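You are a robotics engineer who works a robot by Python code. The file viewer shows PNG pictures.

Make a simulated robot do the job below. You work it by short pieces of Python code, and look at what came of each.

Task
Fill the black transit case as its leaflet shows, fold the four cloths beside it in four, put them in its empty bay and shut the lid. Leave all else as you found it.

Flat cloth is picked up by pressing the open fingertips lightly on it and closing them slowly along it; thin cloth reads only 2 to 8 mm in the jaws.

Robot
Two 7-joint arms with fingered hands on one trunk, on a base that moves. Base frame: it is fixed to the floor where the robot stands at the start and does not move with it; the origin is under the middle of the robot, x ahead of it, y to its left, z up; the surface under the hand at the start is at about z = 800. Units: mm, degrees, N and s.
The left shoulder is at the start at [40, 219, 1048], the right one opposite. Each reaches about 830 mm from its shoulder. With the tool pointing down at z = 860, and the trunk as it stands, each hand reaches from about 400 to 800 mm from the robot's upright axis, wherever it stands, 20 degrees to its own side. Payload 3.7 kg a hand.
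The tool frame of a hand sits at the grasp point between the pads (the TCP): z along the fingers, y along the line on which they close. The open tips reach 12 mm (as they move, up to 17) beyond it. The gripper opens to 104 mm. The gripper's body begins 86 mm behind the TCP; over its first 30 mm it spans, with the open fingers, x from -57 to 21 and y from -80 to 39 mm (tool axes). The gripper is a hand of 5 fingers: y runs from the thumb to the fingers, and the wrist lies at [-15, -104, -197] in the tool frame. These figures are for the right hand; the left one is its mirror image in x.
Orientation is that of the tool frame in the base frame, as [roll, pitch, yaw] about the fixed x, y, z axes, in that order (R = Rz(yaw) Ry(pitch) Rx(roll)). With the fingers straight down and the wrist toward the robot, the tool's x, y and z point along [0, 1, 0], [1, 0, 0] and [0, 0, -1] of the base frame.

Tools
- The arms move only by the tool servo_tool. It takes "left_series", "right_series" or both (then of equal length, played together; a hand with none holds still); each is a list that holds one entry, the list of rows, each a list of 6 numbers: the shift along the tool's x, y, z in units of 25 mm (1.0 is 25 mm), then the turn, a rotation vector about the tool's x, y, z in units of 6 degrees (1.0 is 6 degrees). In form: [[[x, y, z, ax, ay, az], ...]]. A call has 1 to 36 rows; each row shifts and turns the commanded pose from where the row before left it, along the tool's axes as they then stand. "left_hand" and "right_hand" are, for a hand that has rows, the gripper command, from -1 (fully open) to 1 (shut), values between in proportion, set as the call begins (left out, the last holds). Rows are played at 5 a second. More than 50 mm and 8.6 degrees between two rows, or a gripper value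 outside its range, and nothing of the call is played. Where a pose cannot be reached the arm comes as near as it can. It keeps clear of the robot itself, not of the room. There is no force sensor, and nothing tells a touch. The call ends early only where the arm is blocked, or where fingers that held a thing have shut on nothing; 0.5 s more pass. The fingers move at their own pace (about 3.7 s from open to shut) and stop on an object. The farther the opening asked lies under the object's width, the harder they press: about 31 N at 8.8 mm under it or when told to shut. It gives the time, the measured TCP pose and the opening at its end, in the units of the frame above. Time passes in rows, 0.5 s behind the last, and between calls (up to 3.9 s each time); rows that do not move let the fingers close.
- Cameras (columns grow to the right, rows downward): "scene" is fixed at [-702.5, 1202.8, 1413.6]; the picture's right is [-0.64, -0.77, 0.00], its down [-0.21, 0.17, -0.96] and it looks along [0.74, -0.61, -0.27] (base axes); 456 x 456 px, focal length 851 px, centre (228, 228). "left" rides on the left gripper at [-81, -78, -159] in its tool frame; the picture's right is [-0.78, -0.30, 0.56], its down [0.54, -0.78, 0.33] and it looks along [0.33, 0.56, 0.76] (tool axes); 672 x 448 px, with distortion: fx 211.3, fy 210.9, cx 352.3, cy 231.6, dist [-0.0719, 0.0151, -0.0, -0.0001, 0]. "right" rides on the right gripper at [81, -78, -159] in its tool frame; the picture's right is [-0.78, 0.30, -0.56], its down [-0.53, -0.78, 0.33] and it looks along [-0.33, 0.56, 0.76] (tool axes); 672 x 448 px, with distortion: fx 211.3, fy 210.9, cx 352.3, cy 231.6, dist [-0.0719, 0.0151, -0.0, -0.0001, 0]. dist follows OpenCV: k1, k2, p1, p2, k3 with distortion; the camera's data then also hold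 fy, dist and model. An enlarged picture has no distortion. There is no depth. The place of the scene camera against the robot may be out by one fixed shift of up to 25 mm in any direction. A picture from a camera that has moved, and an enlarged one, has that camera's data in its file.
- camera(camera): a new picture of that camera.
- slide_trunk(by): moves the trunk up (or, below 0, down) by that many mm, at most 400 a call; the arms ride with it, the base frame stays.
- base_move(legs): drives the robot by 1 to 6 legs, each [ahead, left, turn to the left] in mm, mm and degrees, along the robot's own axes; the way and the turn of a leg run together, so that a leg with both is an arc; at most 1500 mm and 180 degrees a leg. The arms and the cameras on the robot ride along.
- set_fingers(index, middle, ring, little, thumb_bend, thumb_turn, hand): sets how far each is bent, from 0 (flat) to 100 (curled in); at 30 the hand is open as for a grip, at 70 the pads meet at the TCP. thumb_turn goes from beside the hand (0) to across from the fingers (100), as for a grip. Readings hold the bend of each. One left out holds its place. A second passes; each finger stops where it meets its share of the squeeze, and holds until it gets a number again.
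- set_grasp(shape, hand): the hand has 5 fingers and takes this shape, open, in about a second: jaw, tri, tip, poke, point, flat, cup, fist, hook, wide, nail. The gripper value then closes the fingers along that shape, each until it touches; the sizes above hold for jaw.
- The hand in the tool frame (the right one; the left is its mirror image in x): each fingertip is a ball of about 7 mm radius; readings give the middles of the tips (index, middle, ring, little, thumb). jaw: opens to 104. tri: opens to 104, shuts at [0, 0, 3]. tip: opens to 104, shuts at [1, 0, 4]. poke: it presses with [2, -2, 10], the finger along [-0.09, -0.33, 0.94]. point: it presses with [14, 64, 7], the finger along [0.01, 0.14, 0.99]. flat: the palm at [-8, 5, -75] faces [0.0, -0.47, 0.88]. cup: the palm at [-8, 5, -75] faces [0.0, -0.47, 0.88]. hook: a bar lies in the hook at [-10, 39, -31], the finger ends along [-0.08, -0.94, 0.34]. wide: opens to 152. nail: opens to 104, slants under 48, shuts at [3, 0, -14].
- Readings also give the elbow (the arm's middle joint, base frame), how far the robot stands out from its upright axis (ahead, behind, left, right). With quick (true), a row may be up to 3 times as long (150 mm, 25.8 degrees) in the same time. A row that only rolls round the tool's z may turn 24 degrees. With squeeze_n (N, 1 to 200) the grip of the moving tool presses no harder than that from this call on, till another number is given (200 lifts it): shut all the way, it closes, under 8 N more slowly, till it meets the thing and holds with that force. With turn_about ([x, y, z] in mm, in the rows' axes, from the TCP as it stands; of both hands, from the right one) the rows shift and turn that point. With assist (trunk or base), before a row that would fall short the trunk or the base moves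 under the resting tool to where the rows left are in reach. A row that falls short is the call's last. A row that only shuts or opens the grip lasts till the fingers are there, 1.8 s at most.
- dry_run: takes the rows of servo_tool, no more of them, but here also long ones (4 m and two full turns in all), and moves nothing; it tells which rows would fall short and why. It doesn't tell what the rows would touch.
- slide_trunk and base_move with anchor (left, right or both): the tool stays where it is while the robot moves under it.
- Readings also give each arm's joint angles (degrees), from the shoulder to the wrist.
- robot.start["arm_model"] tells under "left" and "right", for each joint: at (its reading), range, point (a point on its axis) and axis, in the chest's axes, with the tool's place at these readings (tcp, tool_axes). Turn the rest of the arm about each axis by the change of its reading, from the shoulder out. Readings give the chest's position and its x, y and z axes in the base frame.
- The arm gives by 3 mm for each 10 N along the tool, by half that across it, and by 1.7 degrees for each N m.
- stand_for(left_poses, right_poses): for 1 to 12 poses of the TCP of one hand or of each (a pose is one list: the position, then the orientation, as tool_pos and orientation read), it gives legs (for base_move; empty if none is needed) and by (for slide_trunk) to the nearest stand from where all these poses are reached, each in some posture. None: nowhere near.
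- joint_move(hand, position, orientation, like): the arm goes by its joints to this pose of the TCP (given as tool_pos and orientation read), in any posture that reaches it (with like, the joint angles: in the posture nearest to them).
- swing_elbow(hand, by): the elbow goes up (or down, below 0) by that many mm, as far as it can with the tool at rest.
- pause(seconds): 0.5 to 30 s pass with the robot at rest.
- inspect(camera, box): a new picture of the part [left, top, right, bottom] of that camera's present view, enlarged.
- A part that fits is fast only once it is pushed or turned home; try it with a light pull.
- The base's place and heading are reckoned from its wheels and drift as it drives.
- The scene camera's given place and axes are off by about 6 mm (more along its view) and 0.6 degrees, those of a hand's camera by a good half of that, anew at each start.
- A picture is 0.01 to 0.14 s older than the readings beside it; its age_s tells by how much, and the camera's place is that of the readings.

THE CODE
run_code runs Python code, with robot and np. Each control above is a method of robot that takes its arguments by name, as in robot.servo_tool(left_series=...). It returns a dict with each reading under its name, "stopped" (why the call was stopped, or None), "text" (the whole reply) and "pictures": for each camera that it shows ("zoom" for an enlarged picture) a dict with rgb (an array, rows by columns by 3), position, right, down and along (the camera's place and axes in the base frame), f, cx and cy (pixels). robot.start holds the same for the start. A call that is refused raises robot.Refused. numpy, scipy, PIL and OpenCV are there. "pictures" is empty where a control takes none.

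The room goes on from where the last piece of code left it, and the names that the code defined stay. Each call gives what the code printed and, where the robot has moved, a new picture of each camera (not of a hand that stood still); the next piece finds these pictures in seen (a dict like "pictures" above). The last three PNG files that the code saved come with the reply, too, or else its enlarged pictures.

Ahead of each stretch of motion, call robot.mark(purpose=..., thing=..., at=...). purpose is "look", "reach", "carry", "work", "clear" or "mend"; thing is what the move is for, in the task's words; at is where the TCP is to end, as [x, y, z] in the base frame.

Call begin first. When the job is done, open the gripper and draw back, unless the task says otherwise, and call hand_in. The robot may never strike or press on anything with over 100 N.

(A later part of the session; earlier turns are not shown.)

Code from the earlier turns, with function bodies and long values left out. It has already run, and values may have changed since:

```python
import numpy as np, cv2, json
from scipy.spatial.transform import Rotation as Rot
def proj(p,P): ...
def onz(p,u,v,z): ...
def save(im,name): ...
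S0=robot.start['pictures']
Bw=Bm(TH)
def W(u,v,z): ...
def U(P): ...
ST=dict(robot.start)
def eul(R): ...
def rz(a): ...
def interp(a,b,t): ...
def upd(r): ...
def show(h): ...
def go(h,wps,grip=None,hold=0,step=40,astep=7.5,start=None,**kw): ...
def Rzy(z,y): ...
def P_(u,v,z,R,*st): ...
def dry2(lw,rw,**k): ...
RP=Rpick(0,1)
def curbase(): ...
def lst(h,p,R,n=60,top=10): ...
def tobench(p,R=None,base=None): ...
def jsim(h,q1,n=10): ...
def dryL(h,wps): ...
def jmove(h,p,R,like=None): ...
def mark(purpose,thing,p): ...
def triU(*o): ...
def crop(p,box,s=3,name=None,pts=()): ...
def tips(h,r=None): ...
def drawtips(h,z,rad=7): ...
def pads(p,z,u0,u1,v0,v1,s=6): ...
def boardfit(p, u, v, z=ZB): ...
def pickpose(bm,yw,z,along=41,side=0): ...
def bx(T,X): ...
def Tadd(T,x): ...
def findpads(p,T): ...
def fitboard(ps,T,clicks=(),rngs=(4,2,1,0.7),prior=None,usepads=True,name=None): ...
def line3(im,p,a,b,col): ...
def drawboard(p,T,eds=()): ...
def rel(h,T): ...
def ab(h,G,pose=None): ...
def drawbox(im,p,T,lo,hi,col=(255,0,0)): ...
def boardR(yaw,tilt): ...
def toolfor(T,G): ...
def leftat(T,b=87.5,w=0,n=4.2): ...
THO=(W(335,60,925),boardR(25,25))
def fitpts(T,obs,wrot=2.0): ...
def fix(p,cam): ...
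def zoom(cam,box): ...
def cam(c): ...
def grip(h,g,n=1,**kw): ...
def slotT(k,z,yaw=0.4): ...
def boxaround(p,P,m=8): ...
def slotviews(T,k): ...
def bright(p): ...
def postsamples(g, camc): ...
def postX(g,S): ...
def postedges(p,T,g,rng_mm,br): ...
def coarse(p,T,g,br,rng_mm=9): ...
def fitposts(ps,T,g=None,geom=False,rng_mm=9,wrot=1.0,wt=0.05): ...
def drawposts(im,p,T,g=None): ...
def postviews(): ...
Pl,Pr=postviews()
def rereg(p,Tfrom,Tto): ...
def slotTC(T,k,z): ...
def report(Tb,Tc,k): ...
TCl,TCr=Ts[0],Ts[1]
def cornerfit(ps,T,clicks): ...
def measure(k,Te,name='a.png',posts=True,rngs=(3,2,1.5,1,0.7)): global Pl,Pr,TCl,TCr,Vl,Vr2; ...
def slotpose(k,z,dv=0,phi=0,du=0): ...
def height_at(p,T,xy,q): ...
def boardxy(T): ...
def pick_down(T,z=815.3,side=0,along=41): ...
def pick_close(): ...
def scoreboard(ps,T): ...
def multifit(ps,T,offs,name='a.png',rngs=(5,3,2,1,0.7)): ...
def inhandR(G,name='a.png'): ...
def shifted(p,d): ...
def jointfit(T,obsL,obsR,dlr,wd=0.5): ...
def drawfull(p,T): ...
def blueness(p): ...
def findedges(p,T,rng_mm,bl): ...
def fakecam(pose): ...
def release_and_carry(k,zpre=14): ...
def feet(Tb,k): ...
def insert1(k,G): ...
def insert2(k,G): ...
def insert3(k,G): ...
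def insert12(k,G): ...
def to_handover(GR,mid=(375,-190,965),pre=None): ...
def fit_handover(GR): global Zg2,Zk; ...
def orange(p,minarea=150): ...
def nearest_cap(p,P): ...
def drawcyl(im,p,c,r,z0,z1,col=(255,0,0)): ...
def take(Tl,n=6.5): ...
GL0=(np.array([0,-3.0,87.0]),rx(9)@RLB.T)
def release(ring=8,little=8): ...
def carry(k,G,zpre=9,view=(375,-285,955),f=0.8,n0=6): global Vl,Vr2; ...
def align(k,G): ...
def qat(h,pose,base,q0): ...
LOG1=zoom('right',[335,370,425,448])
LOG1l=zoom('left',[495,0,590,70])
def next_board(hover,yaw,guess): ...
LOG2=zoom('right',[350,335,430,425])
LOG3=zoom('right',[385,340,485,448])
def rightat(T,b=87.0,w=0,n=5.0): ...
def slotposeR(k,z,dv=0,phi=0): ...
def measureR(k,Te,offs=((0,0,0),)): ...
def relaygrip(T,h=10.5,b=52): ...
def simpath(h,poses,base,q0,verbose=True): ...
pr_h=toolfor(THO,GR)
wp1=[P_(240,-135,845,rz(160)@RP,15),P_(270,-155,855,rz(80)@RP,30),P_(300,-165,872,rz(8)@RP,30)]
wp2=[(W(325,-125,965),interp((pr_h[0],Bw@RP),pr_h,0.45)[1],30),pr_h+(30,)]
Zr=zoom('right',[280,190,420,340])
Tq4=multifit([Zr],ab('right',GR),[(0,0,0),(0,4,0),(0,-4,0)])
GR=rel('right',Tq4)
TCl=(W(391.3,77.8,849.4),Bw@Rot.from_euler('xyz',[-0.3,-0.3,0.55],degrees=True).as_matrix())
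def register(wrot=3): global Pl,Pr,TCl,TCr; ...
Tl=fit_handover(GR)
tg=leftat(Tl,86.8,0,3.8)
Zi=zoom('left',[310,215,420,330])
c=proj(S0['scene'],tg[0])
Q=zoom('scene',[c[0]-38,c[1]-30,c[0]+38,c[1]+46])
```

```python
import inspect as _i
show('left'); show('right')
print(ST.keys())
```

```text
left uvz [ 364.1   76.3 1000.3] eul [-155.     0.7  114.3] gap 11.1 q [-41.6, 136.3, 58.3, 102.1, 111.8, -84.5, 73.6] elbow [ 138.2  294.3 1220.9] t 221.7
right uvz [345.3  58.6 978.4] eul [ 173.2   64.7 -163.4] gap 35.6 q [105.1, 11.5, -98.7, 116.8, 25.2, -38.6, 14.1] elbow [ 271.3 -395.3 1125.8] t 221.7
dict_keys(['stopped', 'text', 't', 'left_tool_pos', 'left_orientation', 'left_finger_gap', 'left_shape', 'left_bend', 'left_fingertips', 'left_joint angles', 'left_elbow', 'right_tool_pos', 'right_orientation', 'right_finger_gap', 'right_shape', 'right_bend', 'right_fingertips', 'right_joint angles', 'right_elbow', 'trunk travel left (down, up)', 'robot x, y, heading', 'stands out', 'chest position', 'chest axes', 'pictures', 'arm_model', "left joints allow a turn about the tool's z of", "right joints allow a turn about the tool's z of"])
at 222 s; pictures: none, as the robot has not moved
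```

```python
import dis
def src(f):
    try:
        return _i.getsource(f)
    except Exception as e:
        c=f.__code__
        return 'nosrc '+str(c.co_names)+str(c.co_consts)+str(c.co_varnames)
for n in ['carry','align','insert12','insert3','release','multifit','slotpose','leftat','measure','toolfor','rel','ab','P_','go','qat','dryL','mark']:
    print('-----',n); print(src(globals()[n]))
print(GL0, Tl, THO)
```

```text
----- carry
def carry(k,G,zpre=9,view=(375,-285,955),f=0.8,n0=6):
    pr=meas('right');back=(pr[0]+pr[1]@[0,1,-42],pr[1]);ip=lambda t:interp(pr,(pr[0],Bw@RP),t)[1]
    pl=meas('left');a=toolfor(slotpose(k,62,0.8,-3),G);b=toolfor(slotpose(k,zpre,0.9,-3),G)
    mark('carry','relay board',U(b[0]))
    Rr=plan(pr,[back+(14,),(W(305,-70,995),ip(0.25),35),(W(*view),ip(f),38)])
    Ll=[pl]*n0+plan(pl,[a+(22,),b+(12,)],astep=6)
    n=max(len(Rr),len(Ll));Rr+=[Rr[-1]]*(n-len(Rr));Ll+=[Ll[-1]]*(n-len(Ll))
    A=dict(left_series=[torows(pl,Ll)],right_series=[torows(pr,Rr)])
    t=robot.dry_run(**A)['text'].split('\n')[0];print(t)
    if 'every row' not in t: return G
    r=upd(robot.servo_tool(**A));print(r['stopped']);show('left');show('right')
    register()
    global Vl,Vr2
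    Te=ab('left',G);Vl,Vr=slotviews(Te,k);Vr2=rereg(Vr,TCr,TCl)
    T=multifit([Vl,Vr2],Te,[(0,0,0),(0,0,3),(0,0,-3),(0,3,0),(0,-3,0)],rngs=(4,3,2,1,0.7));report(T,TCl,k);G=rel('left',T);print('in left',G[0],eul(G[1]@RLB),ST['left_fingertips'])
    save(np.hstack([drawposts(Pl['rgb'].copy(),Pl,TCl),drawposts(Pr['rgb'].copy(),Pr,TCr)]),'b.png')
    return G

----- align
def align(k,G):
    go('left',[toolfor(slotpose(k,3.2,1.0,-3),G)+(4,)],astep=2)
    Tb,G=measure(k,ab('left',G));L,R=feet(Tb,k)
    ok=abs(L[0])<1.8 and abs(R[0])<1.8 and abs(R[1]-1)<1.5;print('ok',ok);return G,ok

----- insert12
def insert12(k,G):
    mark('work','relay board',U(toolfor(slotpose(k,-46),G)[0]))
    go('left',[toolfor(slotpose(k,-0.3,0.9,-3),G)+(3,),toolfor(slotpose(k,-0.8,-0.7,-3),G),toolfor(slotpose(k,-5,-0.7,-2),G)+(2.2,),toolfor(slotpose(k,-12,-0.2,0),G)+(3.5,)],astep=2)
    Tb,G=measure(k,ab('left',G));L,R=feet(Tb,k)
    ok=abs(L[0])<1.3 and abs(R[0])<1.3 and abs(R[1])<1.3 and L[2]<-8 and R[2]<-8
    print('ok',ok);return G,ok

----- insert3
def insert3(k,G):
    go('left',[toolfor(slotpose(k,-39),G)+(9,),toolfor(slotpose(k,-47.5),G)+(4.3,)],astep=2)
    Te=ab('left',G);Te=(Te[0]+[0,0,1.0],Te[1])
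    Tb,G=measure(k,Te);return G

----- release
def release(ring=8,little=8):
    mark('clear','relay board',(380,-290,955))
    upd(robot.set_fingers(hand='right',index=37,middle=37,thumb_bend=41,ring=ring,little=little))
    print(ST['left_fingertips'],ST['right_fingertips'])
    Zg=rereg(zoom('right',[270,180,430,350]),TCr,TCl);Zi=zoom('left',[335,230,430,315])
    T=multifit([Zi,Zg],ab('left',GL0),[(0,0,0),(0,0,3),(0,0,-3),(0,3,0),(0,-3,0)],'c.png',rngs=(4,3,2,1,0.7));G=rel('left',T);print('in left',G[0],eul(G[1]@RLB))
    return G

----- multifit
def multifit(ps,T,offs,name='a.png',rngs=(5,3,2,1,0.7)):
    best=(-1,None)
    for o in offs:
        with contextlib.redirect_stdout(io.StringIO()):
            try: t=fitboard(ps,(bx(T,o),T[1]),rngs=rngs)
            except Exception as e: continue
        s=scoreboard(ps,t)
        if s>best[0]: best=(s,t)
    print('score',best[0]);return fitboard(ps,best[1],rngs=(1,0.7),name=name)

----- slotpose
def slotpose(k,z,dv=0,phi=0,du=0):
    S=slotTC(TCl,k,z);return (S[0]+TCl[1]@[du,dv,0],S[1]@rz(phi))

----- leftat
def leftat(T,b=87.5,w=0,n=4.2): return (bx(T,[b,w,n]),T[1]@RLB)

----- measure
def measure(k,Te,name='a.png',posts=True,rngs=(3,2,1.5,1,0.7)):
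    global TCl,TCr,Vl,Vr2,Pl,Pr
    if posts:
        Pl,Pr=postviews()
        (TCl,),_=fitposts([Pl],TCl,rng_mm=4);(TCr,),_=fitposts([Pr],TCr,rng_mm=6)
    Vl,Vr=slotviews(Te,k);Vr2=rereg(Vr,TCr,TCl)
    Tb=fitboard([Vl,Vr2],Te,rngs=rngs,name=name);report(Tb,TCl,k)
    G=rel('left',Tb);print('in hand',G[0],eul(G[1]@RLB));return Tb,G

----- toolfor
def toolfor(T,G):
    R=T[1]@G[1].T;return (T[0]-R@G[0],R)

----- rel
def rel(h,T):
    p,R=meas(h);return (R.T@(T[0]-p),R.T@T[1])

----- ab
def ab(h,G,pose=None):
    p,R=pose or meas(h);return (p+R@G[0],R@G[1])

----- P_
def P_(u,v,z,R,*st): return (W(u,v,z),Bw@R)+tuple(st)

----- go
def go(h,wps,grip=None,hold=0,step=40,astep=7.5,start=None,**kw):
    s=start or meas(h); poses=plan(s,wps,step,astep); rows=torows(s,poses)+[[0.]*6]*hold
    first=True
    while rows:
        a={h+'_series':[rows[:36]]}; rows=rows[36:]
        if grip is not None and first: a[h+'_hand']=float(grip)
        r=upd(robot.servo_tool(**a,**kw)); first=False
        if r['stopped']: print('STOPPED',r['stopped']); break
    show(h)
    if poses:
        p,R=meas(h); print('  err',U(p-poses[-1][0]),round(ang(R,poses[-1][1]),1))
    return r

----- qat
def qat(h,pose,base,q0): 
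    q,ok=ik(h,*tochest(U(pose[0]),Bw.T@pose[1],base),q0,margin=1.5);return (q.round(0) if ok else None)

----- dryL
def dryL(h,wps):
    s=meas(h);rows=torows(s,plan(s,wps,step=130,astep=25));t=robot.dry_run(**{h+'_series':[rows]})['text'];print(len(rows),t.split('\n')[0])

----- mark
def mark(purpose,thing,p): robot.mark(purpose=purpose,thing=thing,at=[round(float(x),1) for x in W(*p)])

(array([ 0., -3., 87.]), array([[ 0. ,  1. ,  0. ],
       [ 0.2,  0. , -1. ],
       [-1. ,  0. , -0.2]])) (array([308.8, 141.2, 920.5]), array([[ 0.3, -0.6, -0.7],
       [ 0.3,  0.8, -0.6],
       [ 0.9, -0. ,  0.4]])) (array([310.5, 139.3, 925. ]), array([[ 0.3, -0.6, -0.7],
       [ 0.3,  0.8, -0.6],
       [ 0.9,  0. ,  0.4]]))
at 222 s; pictures: none, as the robot has not moved
```

```python
print(ST['right_bend'],ST['left_bend'])
G=release()
print(ST['left_finger_gap'],ST['right_finger_gap'],ST['right_bend'],ST['left_bend'])
```

```text
[51.0, 52.0, 8.0, 4.0, 64.0, 99.0] [66.0, 69.0, 100.0, 100.0, 69.0, 100.0]
[[-7.9, 9.4, 4.8], [9.8, 8.5, 2.6], [25.2, -7.1, -61.9], [35.5, -6.5, -67.9], [0.4, -14.4, 3.5]] [[7.9, 48.7, 3.7], [-10.8, 50.0, 3.5], [-30.8, 88.7, -14.7], [-50.8, 74.1, -32.6], [3.0, -46.7, 3.4]]
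score 131
fit: pads 8 edges [58, 60] med res 0.22 origin [337.   71.1 915.9] eul [ 11.8 -70.3  16.1]
in left [ 7.6 11.6 87.7] [-5.8  2.9 -4.5]
11.3 81.6 [37.0, 36.0, 8.0, 4.0, 36.0, 96.0] [66.0, 70.0, 100.0, 100.0, 69.0, 100.0]
at 223 s; pictures: scene, right, c.png
```

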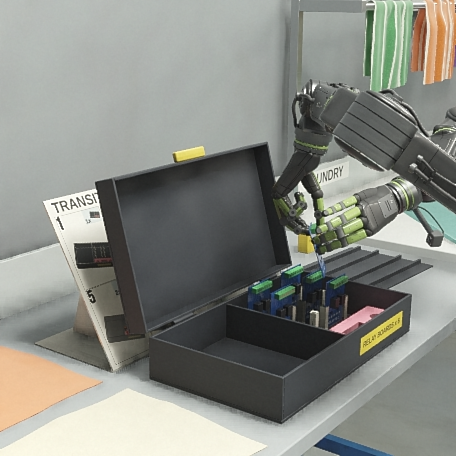

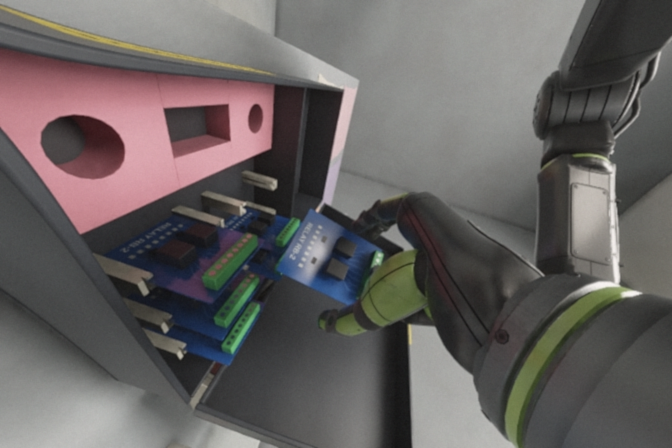

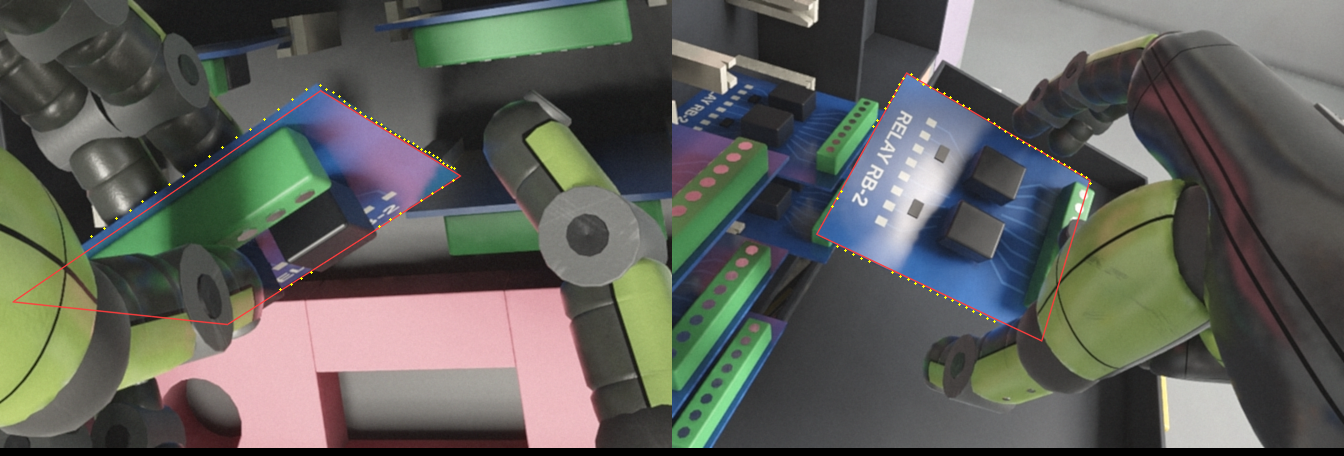

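```python
K=(2,0)
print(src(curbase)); b=curbase(); print(b)
q0=np.array(ST['left_joint angles'])
for z in [62,9,-12,-47.5]:
    t=toolfor(slotpose(K,z),G); print(z,U(t[0]),eul(t[1]),qat('left',t,b,q0))
dryL('left',[toolfor(slotpose(K,62,0.8,-3),G),toolfor(slotpose(K,9),G),toolfor(slotpose(K,-47.5),G)])
```

```text
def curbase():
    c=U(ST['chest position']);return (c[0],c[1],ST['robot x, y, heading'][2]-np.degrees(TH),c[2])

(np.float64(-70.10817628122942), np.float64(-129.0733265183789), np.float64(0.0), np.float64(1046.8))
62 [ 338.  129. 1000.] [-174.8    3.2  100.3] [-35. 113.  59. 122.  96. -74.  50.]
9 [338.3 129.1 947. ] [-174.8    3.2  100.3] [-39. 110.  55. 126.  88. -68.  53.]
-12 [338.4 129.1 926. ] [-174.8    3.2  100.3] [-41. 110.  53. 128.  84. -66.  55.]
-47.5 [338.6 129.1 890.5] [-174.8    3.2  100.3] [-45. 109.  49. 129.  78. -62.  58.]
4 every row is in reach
at 223 s; pictures: scene
```

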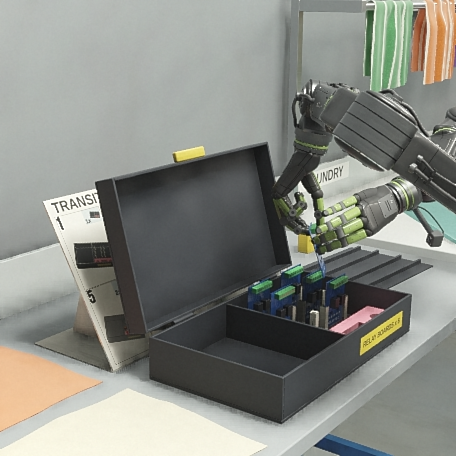

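```python
s=src(carry).replace("[0,1,-42]","[0,1,-64]").replace("back+(14,)","back+(16,)")
exec(s)
G=carry(K,G,n0=6)
```

```text
every row is in reach
None
left uvz [338.8 124.5 947.6] eul [-174.7    0.4   86.6] gap 11.3 q [-39.5, 113.1, 55.4, 127.0, 86.5, -70.3, 55.7] elbow [  68.5  373.4 1148. ] t 227.6
right uvz [ 375.3 -285.2  956. ] eul [ 177.3   12.6 -176.4] gap 92.8 q [119.3, 55.3, -109.3, 105.1, 131.7, -56.7, -58.6] elbow [ 139.9 -600.6 1136.9] t 227.6
posts: n 41 origin [389.7  76.1 850.3] eul [-0.4 -0.2  0.3]
med 0.07
posts: n 31 origin [391.1  76.5 851.9] eul [-1.1 -0.6  0.6]
med 0.1
score 135
fit: pads 9 edges [54, 59] med res 0.18 origin [342.1 132.3 859.6] eul [ 93.8 -86.3 -92.3]
foot L [ 0.8  2.3 12.3] foot R [2.3 2.5 7.3] top [ 1.6 -4.  99.6]
in left [ 8.6 10.9 87.3] [-5.6  3.6 -5.3] [[-7.9, 9.4, 4.8], [9.8, 8.5, 2.6], [25.2, -7.1, -61.9], [35.5, -6.5, -67.9], [0.4, -14.4, 3.5]]
at 228 s; pictures: scene, right, left, a.png, b.png
```

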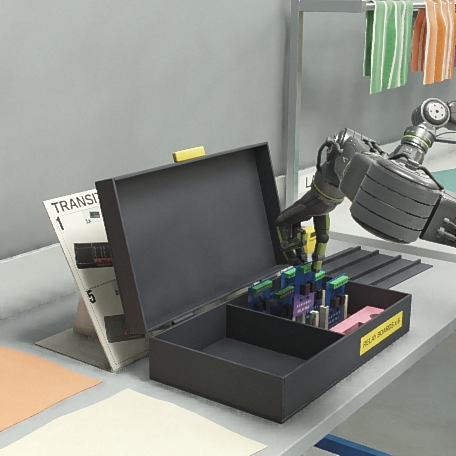

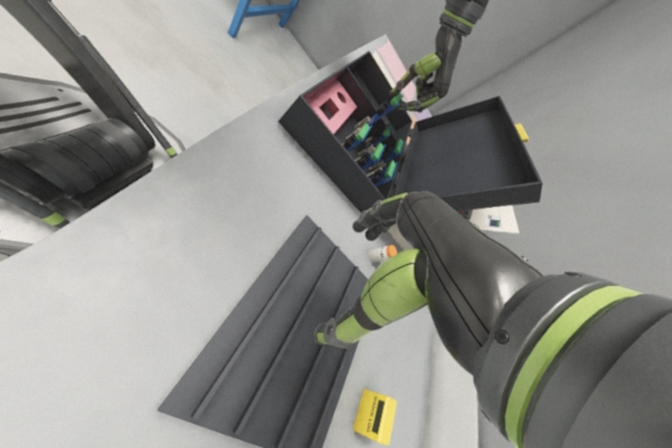

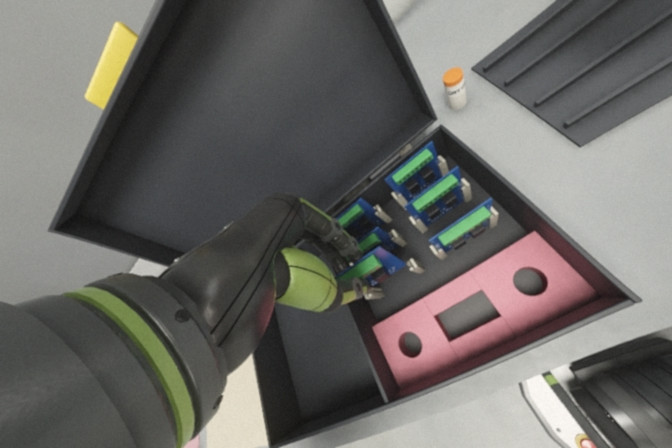

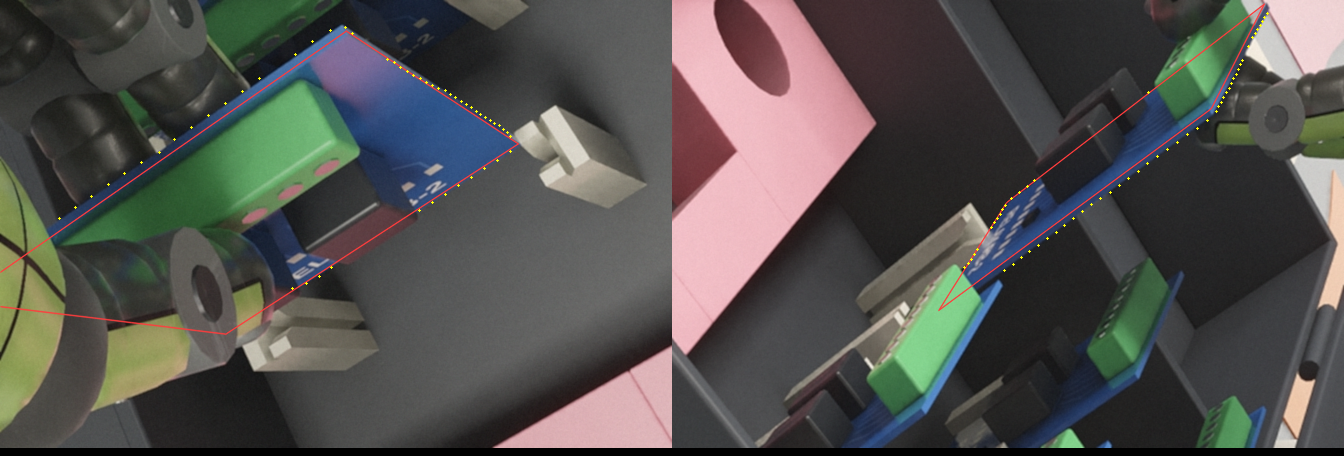

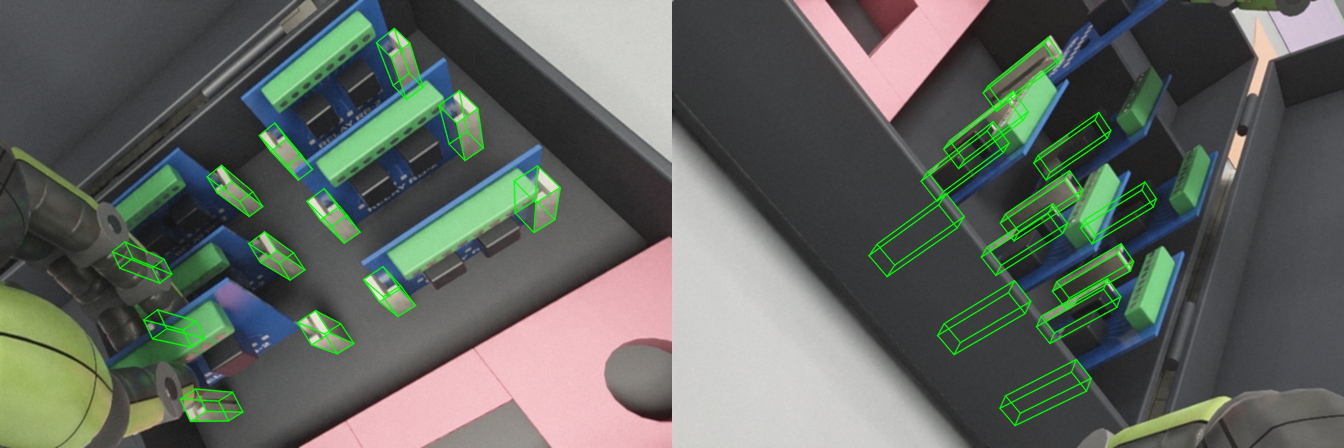

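```python
G,ok=align(K,G)
```

```text
left uvz [337.4 125.7 940.4] eul [-174.8    1.3   85.3] gap 11.3 q [-40.0, 111.5, 54.9, 127.4, 86.2, -68.8, 54.1] elbow [  64.1  376.6 1141. ] t 228.3
  err [ 0.3  0.9 -0.7] 0.2
posts: n 41 origin [389.7  75.9 850.2] eul [-0.6 -0.   0.3]
med 0.06
posts: n 30 origin [391.1  76.3 852. ] eul [-1.1 -0.6  0.6]
med 0.07
fit: pads 4 edges [54, 47] med res 0.21 origin [340.7 131.7 852. ] eul [ 87.2 -87.5 -87.1]
foot L [0.1 2.  4.2] foot R [-0.1  2.1  0.5] top [ 0.2 -2.8 92.2]
in hand [ 8.3 10.7 87.7] [-5.2  3.3 -5.1]
ok True
at 228 s; pictures: scene, left, a.png
```

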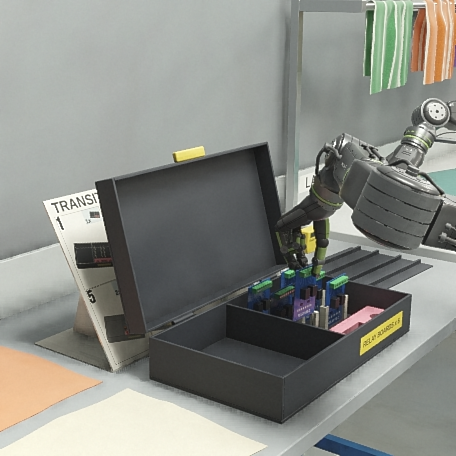

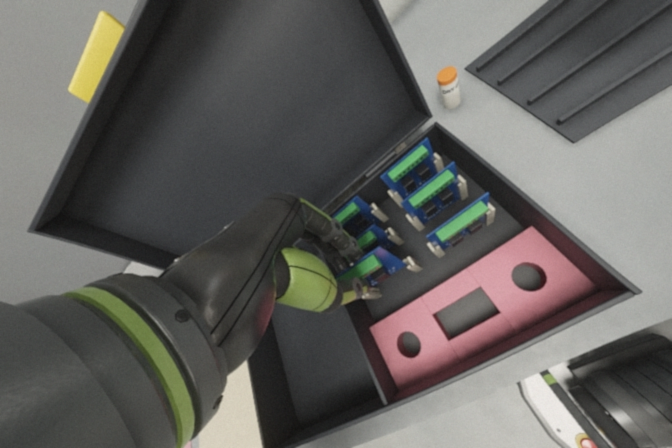

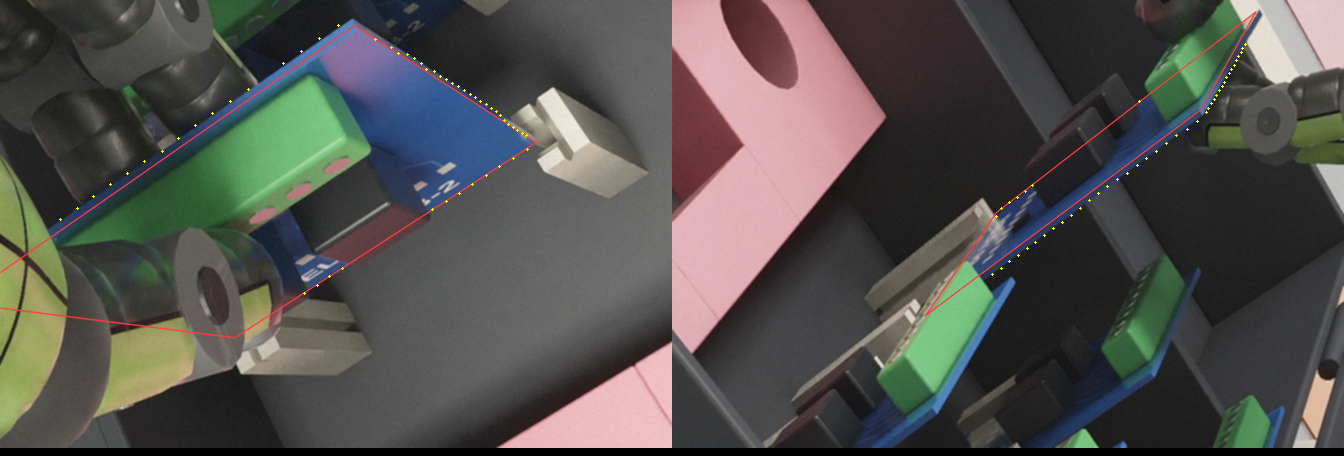

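```python
G,ok=insert12(K,G)
```

```text
left uvz [337.3 127.5 927. ] eul [-174.9    4.3   85.4] gap 11.3 q [-41.3, 108.7, 53.6, 127.8, 85.2, -65.8, 53.5] elbow [  56.3  383.7 1127.1] t 230.2
  err [ 0.1 -0.6  0.8] 0.3
posts: n 40 origin [389.6  76.  850.3] eul [-0.5 -0.2  0.4]
med 0.04
posts: n 31 origin [390.9  76.4 851.9] eul [-1.2 -0.7  0.5]
med 0.05
fit: pads 2 edges [50, 47] med res 0.22 origin [340.4 129.7 838.7] eul [ 73.9 -89.7 -73.6]
foot L [ -0.    0.1 -10.4] foot R [ -0.2   0.1 -11.4] top [ 0.4 -1.1 79.1]
in hand [ 9.1 10.7 87.3] [-5.4  4.1 -5.3]
ok True
at 230 s; pictures: scene, left, a.png
```

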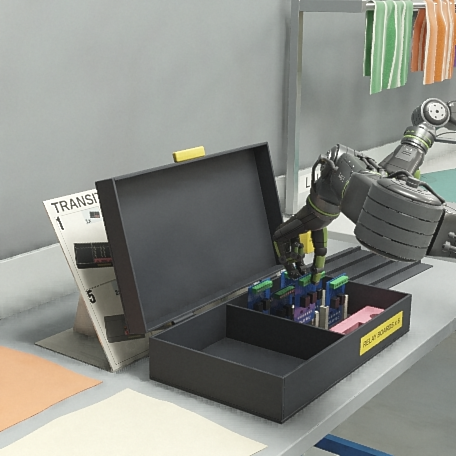

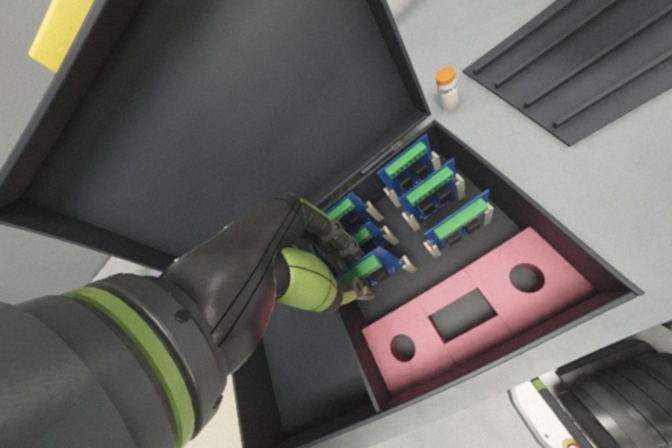

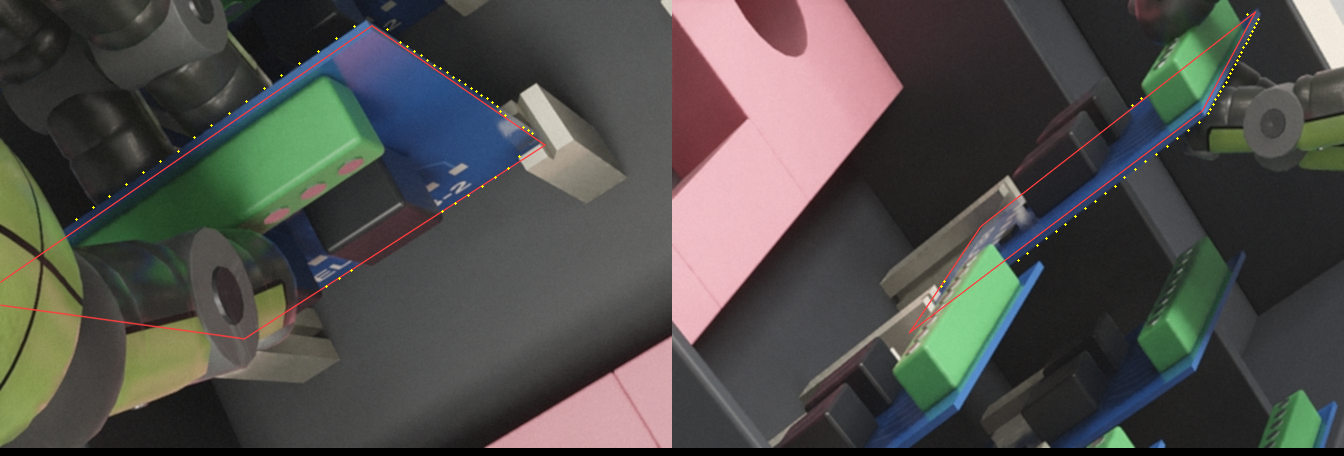

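```python
G=insert3(K,G)
```

```text
left uvz [336.9 128.3 892.3] eul [-175.6    5.1   85.3] gap 11.2 q [-44.7, 107.0, 50.0, 129.7, 78.4, -61.0, 55.9] elbow [  55.4  387.1 1114.9] t 231.8
  err [-0.1  0.1  1.9] 0.4
posts: n 36 origin [389.   76.  850.4] eul [-0.6 -0.   0.4]
med 0.04
posts: n 28 origin [390.8  76.5 852. ] eul [-1.2 -0.7  0.6]
med 0.06
fit: pads 0 edges [43, 39] med res 0.14 origin [340.7 131.2 804.1] eul [ 99.4 -89.5 -99.4]
foot L [  1.    1.9 -45.1] foot R [  0.7   2.  -46.4] top [ 0.7  0.2 44.3]
in hand [11.  10.2 87. ] [-4.9  5.2 -5.2]
at 232 s; pictures: scene, left, a.png
```

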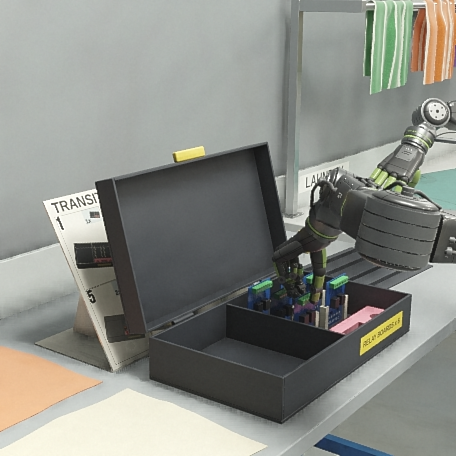

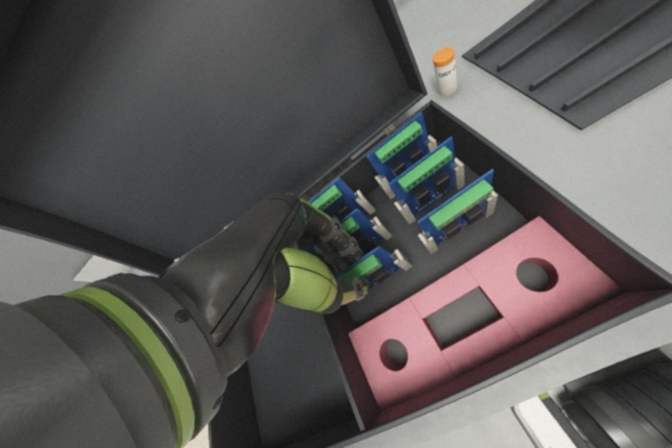

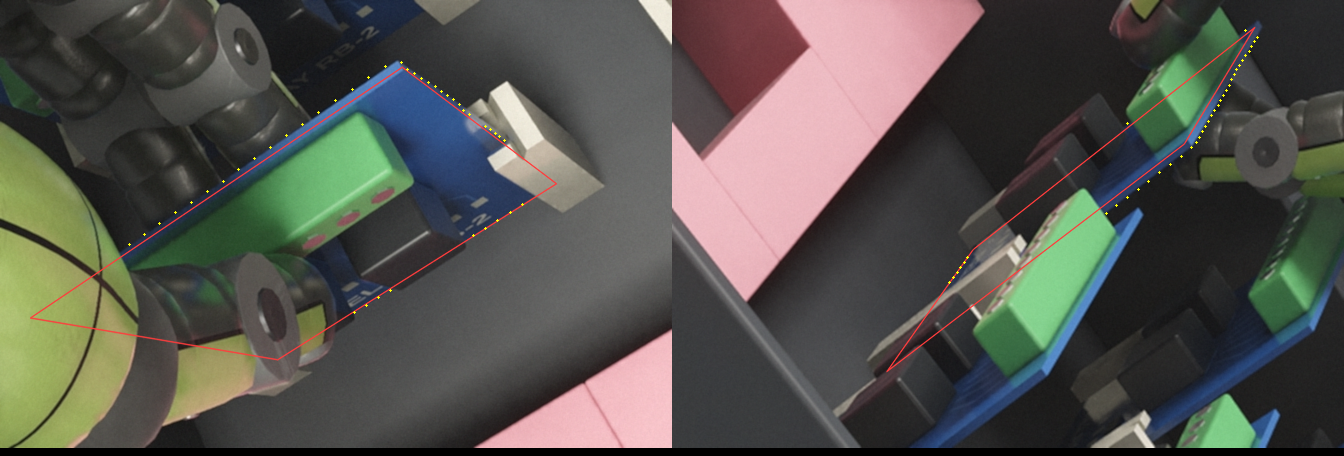

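```python
FOl=zoom('left',[335,205,635,420]); TAl=zoom('left',[400,35,495,105])
FOr=zoom('right',[280,60,400,150]); TAr=zoom('right',[345,225,435,285]); LGr=zoom('right',[320,380,425,448])
save(np.hstack([FOl['rgb'],TAl['rgb']]) if FOl['rgb'].shape[0]==TAl['rgb'].shape[0] else FOl['rgb'],'a.png')
print([z['rgb'].shape for z in (FOl,TAl,FOr,TAr,LGr)])
save(np.hstack([FOr['rgb'],TAr['rgb']]),'b.png'); save(LGr['rgb'],'c.png')
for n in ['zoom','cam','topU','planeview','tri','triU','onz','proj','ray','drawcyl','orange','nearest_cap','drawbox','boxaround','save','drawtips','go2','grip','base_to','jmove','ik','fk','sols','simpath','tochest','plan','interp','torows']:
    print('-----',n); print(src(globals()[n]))
```

```text
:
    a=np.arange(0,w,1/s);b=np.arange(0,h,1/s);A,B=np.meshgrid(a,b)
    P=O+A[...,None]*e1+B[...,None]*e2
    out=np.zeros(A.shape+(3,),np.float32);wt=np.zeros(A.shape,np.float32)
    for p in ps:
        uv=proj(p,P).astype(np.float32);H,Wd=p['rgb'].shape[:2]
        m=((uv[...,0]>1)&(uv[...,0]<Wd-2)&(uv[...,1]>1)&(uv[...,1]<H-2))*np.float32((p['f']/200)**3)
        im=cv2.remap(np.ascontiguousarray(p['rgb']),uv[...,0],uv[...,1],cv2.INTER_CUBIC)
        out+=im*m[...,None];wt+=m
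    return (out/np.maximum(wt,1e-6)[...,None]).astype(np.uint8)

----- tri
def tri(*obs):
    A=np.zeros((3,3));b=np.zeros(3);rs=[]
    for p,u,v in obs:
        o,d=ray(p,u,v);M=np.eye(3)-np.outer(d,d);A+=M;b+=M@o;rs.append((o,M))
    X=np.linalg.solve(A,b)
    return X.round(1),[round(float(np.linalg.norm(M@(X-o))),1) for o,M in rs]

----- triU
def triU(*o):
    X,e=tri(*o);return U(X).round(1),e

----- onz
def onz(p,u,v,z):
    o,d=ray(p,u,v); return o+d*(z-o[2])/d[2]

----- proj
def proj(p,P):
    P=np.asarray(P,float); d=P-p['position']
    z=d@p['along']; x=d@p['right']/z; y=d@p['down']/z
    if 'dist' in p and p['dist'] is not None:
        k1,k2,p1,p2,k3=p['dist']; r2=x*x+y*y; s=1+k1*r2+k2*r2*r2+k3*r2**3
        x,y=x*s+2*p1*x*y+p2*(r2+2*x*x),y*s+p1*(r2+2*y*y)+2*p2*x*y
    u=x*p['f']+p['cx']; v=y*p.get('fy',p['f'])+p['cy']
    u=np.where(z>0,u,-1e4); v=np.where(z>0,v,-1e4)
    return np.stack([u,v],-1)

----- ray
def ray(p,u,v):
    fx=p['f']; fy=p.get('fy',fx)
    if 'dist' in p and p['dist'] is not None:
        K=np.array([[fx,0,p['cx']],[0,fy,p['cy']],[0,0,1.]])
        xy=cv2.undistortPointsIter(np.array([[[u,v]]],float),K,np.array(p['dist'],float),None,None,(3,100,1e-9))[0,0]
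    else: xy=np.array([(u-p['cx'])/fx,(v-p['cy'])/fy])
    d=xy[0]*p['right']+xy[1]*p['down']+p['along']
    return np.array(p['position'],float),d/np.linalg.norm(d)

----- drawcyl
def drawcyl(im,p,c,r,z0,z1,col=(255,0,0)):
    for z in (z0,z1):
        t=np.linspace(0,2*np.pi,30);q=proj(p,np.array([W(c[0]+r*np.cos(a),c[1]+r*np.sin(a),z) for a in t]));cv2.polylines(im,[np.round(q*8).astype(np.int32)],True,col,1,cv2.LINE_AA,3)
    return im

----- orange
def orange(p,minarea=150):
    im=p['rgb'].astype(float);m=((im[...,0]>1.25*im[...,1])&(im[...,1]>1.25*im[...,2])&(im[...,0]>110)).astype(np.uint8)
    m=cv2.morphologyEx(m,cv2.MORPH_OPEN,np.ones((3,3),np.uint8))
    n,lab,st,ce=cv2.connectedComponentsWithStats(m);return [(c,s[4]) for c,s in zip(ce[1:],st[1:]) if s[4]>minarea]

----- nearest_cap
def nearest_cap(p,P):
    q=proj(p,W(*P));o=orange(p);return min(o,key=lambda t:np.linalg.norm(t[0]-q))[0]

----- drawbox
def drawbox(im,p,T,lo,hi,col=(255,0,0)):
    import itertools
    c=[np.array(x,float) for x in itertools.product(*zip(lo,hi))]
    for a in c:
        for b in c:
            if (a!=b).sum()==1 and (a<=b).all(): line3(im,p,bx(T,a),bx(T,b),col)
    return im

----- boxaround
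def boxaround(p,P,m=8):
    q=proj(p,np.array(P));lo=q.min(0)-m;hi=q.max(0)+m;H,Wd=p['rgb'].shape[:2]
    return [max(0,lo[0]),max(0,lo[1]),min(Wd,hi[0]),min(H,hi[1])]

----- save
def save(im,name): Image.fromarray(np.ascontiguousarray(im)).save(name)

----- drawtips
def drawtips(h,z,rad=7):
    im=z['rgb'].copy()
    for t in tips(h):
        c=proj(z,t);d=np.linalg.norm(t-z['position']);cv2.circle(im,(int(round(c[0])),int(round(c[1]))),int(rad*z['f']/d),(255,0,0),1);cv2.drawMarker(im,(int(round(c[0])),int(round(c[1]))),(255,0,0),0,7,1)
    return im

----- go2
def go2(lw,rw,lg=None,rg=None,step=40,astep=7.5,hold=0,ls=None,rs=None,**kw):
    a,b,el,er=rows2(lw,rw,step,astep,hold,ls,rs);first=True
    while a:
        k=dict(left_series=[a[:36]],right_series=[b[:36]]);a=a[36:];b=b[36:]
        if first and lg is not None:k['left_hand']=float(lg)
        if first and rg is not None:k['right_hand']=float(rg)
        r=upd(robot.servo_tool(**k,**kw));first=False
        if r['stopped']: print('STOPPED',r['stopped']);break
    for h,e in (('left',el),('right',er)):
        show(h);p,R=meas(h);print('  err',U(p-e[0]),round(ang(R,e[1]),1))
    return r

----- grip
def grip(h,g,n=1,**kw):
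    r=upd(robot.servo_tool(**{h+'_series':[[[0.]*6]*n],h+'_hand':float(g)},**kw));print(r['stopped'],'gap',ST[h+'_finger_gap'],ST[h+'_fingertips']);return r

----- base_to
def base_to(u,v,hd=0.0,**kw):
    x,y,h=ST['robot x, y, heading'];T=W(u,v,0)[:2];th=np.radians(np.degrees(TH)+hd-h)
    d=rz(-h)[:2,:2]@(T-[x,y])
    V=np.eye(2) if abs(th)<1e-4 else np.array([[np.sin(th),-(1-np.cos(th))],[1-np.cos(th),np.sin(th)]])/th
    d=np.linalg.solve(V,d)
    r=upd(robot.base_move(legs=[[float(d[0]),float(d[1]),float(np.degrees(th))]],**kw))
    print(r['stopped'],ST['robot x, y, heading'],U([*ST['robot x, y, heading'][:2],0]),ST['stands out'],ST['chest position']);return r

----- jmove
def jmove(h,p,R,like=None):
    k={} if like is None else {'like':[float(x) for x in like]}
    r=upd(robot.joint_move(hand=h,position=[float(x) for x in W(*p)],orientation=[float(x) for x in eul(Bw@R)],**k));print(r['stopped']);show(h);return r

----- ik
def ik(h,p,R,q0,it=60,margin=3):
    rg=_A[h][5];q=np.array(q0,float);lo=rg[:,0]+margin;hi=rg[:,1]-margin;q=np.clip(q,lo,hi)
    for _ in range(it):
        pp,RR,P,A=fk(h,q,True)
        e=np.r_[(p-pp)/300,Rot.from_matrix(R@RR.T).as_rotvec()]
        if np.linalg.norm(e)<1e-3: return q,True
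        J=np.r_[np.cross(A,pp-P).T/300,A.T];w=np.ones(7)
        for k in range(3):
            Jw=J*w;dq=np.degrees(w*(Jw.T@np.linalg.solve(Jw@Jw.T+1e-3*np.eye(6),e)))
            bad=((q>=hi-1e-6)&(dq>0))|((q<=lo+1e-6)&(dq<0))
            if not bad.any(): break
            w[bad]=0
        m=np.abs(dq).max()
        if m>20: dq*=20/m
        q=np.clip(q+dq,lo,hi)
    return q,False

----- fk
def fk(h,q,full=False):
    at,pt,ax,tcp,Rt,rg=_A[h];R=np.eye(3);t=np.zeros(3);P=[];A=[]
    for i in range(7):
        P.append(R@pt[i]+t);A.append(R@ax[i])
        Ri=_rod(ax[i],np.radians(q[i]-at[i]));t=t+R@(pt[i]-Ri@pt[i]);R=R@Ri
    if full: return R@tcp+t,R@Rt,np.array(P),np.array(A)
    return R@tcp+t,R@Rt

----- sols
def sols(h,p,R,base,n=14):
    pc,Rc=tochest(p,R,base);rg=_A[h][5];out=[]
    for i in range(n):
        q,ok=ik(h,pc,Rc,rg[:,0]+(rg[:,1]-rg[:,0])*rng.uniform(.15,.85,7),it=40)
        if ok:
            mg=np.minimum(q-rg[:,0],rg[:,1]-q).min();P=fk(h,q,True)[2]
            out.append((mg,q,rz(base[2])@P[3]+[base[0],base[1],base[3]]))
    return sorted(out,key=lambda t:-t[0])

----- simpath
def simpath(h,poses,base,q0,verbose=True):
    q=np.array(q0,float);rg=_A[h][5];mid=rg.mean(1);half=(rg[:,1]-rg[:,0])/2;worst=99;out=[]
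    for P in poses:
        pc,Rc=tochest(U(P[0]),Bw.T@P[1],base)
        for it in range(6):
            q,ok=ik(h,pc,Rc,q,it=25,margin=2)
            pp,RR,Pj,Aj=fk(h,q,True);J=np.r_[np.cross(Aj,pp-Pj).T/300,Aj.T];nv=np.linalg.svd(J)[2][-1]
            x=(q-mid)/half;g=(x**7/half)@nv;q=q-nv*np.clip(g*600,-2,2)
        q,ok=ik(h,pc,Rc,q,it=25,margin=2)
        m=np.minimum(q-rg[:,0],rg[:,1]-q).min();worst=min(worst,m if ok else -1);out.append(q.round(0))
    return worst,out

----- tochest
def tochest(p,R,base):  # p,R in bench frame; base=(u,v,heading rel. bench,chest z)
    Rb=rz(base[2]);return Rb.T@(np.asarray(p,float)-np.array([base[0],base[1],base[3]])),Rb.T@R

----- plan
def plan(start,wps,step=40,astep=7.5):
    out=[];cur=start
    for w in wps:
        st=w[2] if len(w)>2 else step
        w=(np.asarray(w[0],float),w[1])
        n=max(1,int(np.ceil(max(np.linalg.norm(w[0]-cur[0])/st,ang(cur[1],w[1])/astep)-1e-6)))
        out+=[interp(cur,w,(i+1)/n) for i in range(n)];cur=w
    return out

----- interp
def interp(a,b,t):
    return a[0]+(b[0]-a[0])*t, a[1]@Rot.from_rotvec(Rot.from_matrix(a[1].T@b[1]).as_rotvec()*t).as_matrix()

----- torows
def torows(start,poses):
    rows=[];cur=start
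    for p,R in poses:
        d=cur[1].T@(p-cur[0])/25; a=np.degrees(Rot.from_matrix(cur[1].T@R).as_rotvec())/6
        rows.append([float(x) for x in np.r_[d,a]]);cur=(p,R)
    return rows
at 232 s; pictures: a.png, b.png, c.png
```

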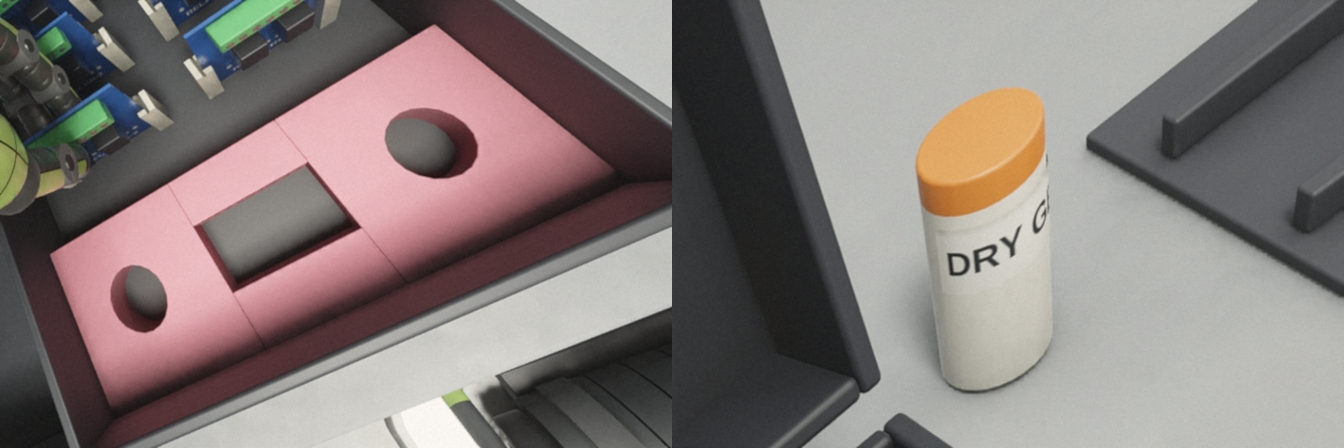

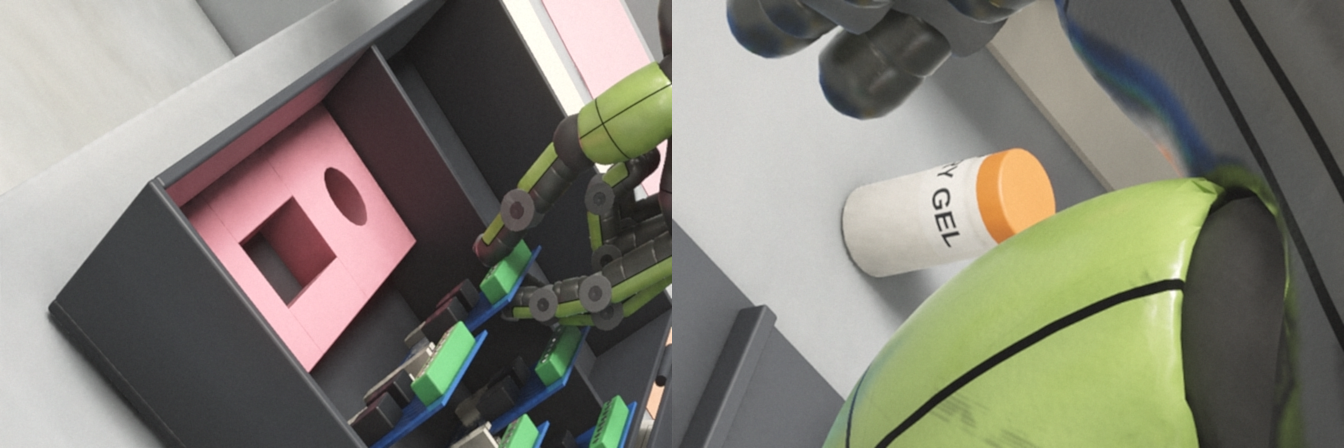

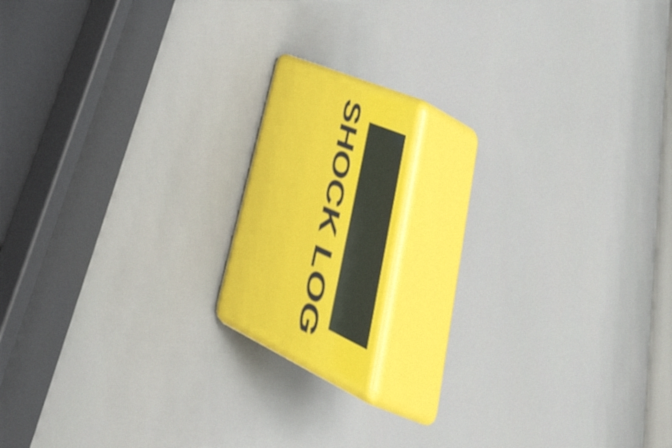

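```python
FOr2=rereg(FOr,TCr,TCl)
# slot corners: left cam / right cam
print(triU((FOl,194,224),(FOr2,335,256)),triU((FOl,308,162),(FOr2,288,306)),triU((FOl,361,228),(FOr2,239,245)),triU((FOl,235,293),(FOr2,293,195)))
print(triU((FOl,51,254),(FOr2,416,241)))
def holefit(p,c,z,r0=15):
    im=p['rgb'].astype(np.float32);L=im[...,0]
    pts=[]
    for a in np.radians(np.arange(0,360,6)):
        rr=np.arange(r0-5,r0+5,0.05)
        P=np.array([W(c[0]+r*np.cos(a),c[1]+r*np.sin(a),z) for r in rr]);uv=proj(p,P).astype(np.float32)
        s=cv2.remap(L,uv[None,:,0],uv[None,:,1],cv2.INTER_LINEAR)[0]
        g=np.gradient(cv2.GaussianBlur(s[None],(0,0),6)[0]);i=np.argmax(g)
        if g[i]>0.6 and 5<i<len(rr)-5: pts.append([c[0]+rr[i]*np.cos(a),c[1]+rr[i]*np.sin(a)])
    pts=np.array(pts)
    from scipy.optimize import least_squares
    s=least_squares(lambda x:np.linalg.norm(pts-x[:2],axis=1)-x[2],[c[0],c[1],r0],loss='soft_l1',f_scale=0.3)
    return s.x.round(2),len(pts),np.median(abs(s.fun)).round(2)
for z in (829,830,831):
    print(z,holefit(FOl,U(onz(FOl,139,298,z)),z),holefit(FOl,U(onz(FOl,432,143,z)),z),holefit(FOr2,U(onz(FOr2,346,196,z)),z))
print([U(onz(FOl,*q,830)).round(1) for q in [(194,224),(308,162),(361,228),(235,293)]])
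print('tubeA',triU((TAl,310,134),(TAr,352,187)))
for k in ['TUB1','TUB2','TUB3','TUB4','TUB5','LOG1','LOG1l','LOG2','LOG3']:
    print(k,U(globals()[k]['position']).round(0))
save(np.vstack([np.hstack([LOG1['rgb'],LOG1l['rgb']]),np.hstack([LOG2['rgb'],LOG3['rgb']])]),'a.png')
```

```text
(array([278. , 105.8, 831.3]), [0.6, 0.6]) (array([277.9,  43.3, 831. ]), [0.2, 0.2]) (array([246.4,  43.4, 830.1]), [0.5, 0.5]) (array([245.7, 105.7, 832.2]), [0.3, 0.3])
(array([300.9, 186.3, 833.8]), [0.4, 0.4])
829 (array([261.8, 151.5,  15.1]), 60, np.float64(0.05)) (array([262.5,  -1.5,  15.2]), 60, np.float64(0.04)) (array([261.5, 157.1,  15.3]), 60, np.float64(0.1))
830 (array([261.8, 151.2,  15.1]), 60, np.float64(0.05)) (array([262.5,  -1.2,  15.2]), 60, np.float64(0.04)) (array([261.5, 155. ,  15.2]), 60, np.float64(0.1))
831 (array([261.8, 150.8,  15. ]), 60, np.float64(0.05)) (array([262.5,  -0.9,  15.1]), 60, np.float64(0.04)) (array([261.5, 152.9,  15.2]), 60, np.float64(0.11))
[array([278.7, 106.1, 830. ]), array([278.2,  43.2, 830. ]), array([245.9,  43.4, 830. ]), array([245.1, 106.1, 830. ])]
tubeA (array([ 537.5, -109.8,  858.3]), [1.2, 1.2])
TUB1 [ 312. -370.  973.]
TUB2 [ 352.  -57. 1052.]
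TUB3 [ 141. -167. 1014.]
TUB4 [ 314. -477. 1031.]
TUB5 [ 435. -388.  974.]
LOG1 [ 264. -378. 1085.]
LOG1l [ 270.  -46. 1037.]
LOG2 [ 433. -389. 1033.]
LOG3 [ 435. -388.  974.]
at 232 s; pictures: a.png
```

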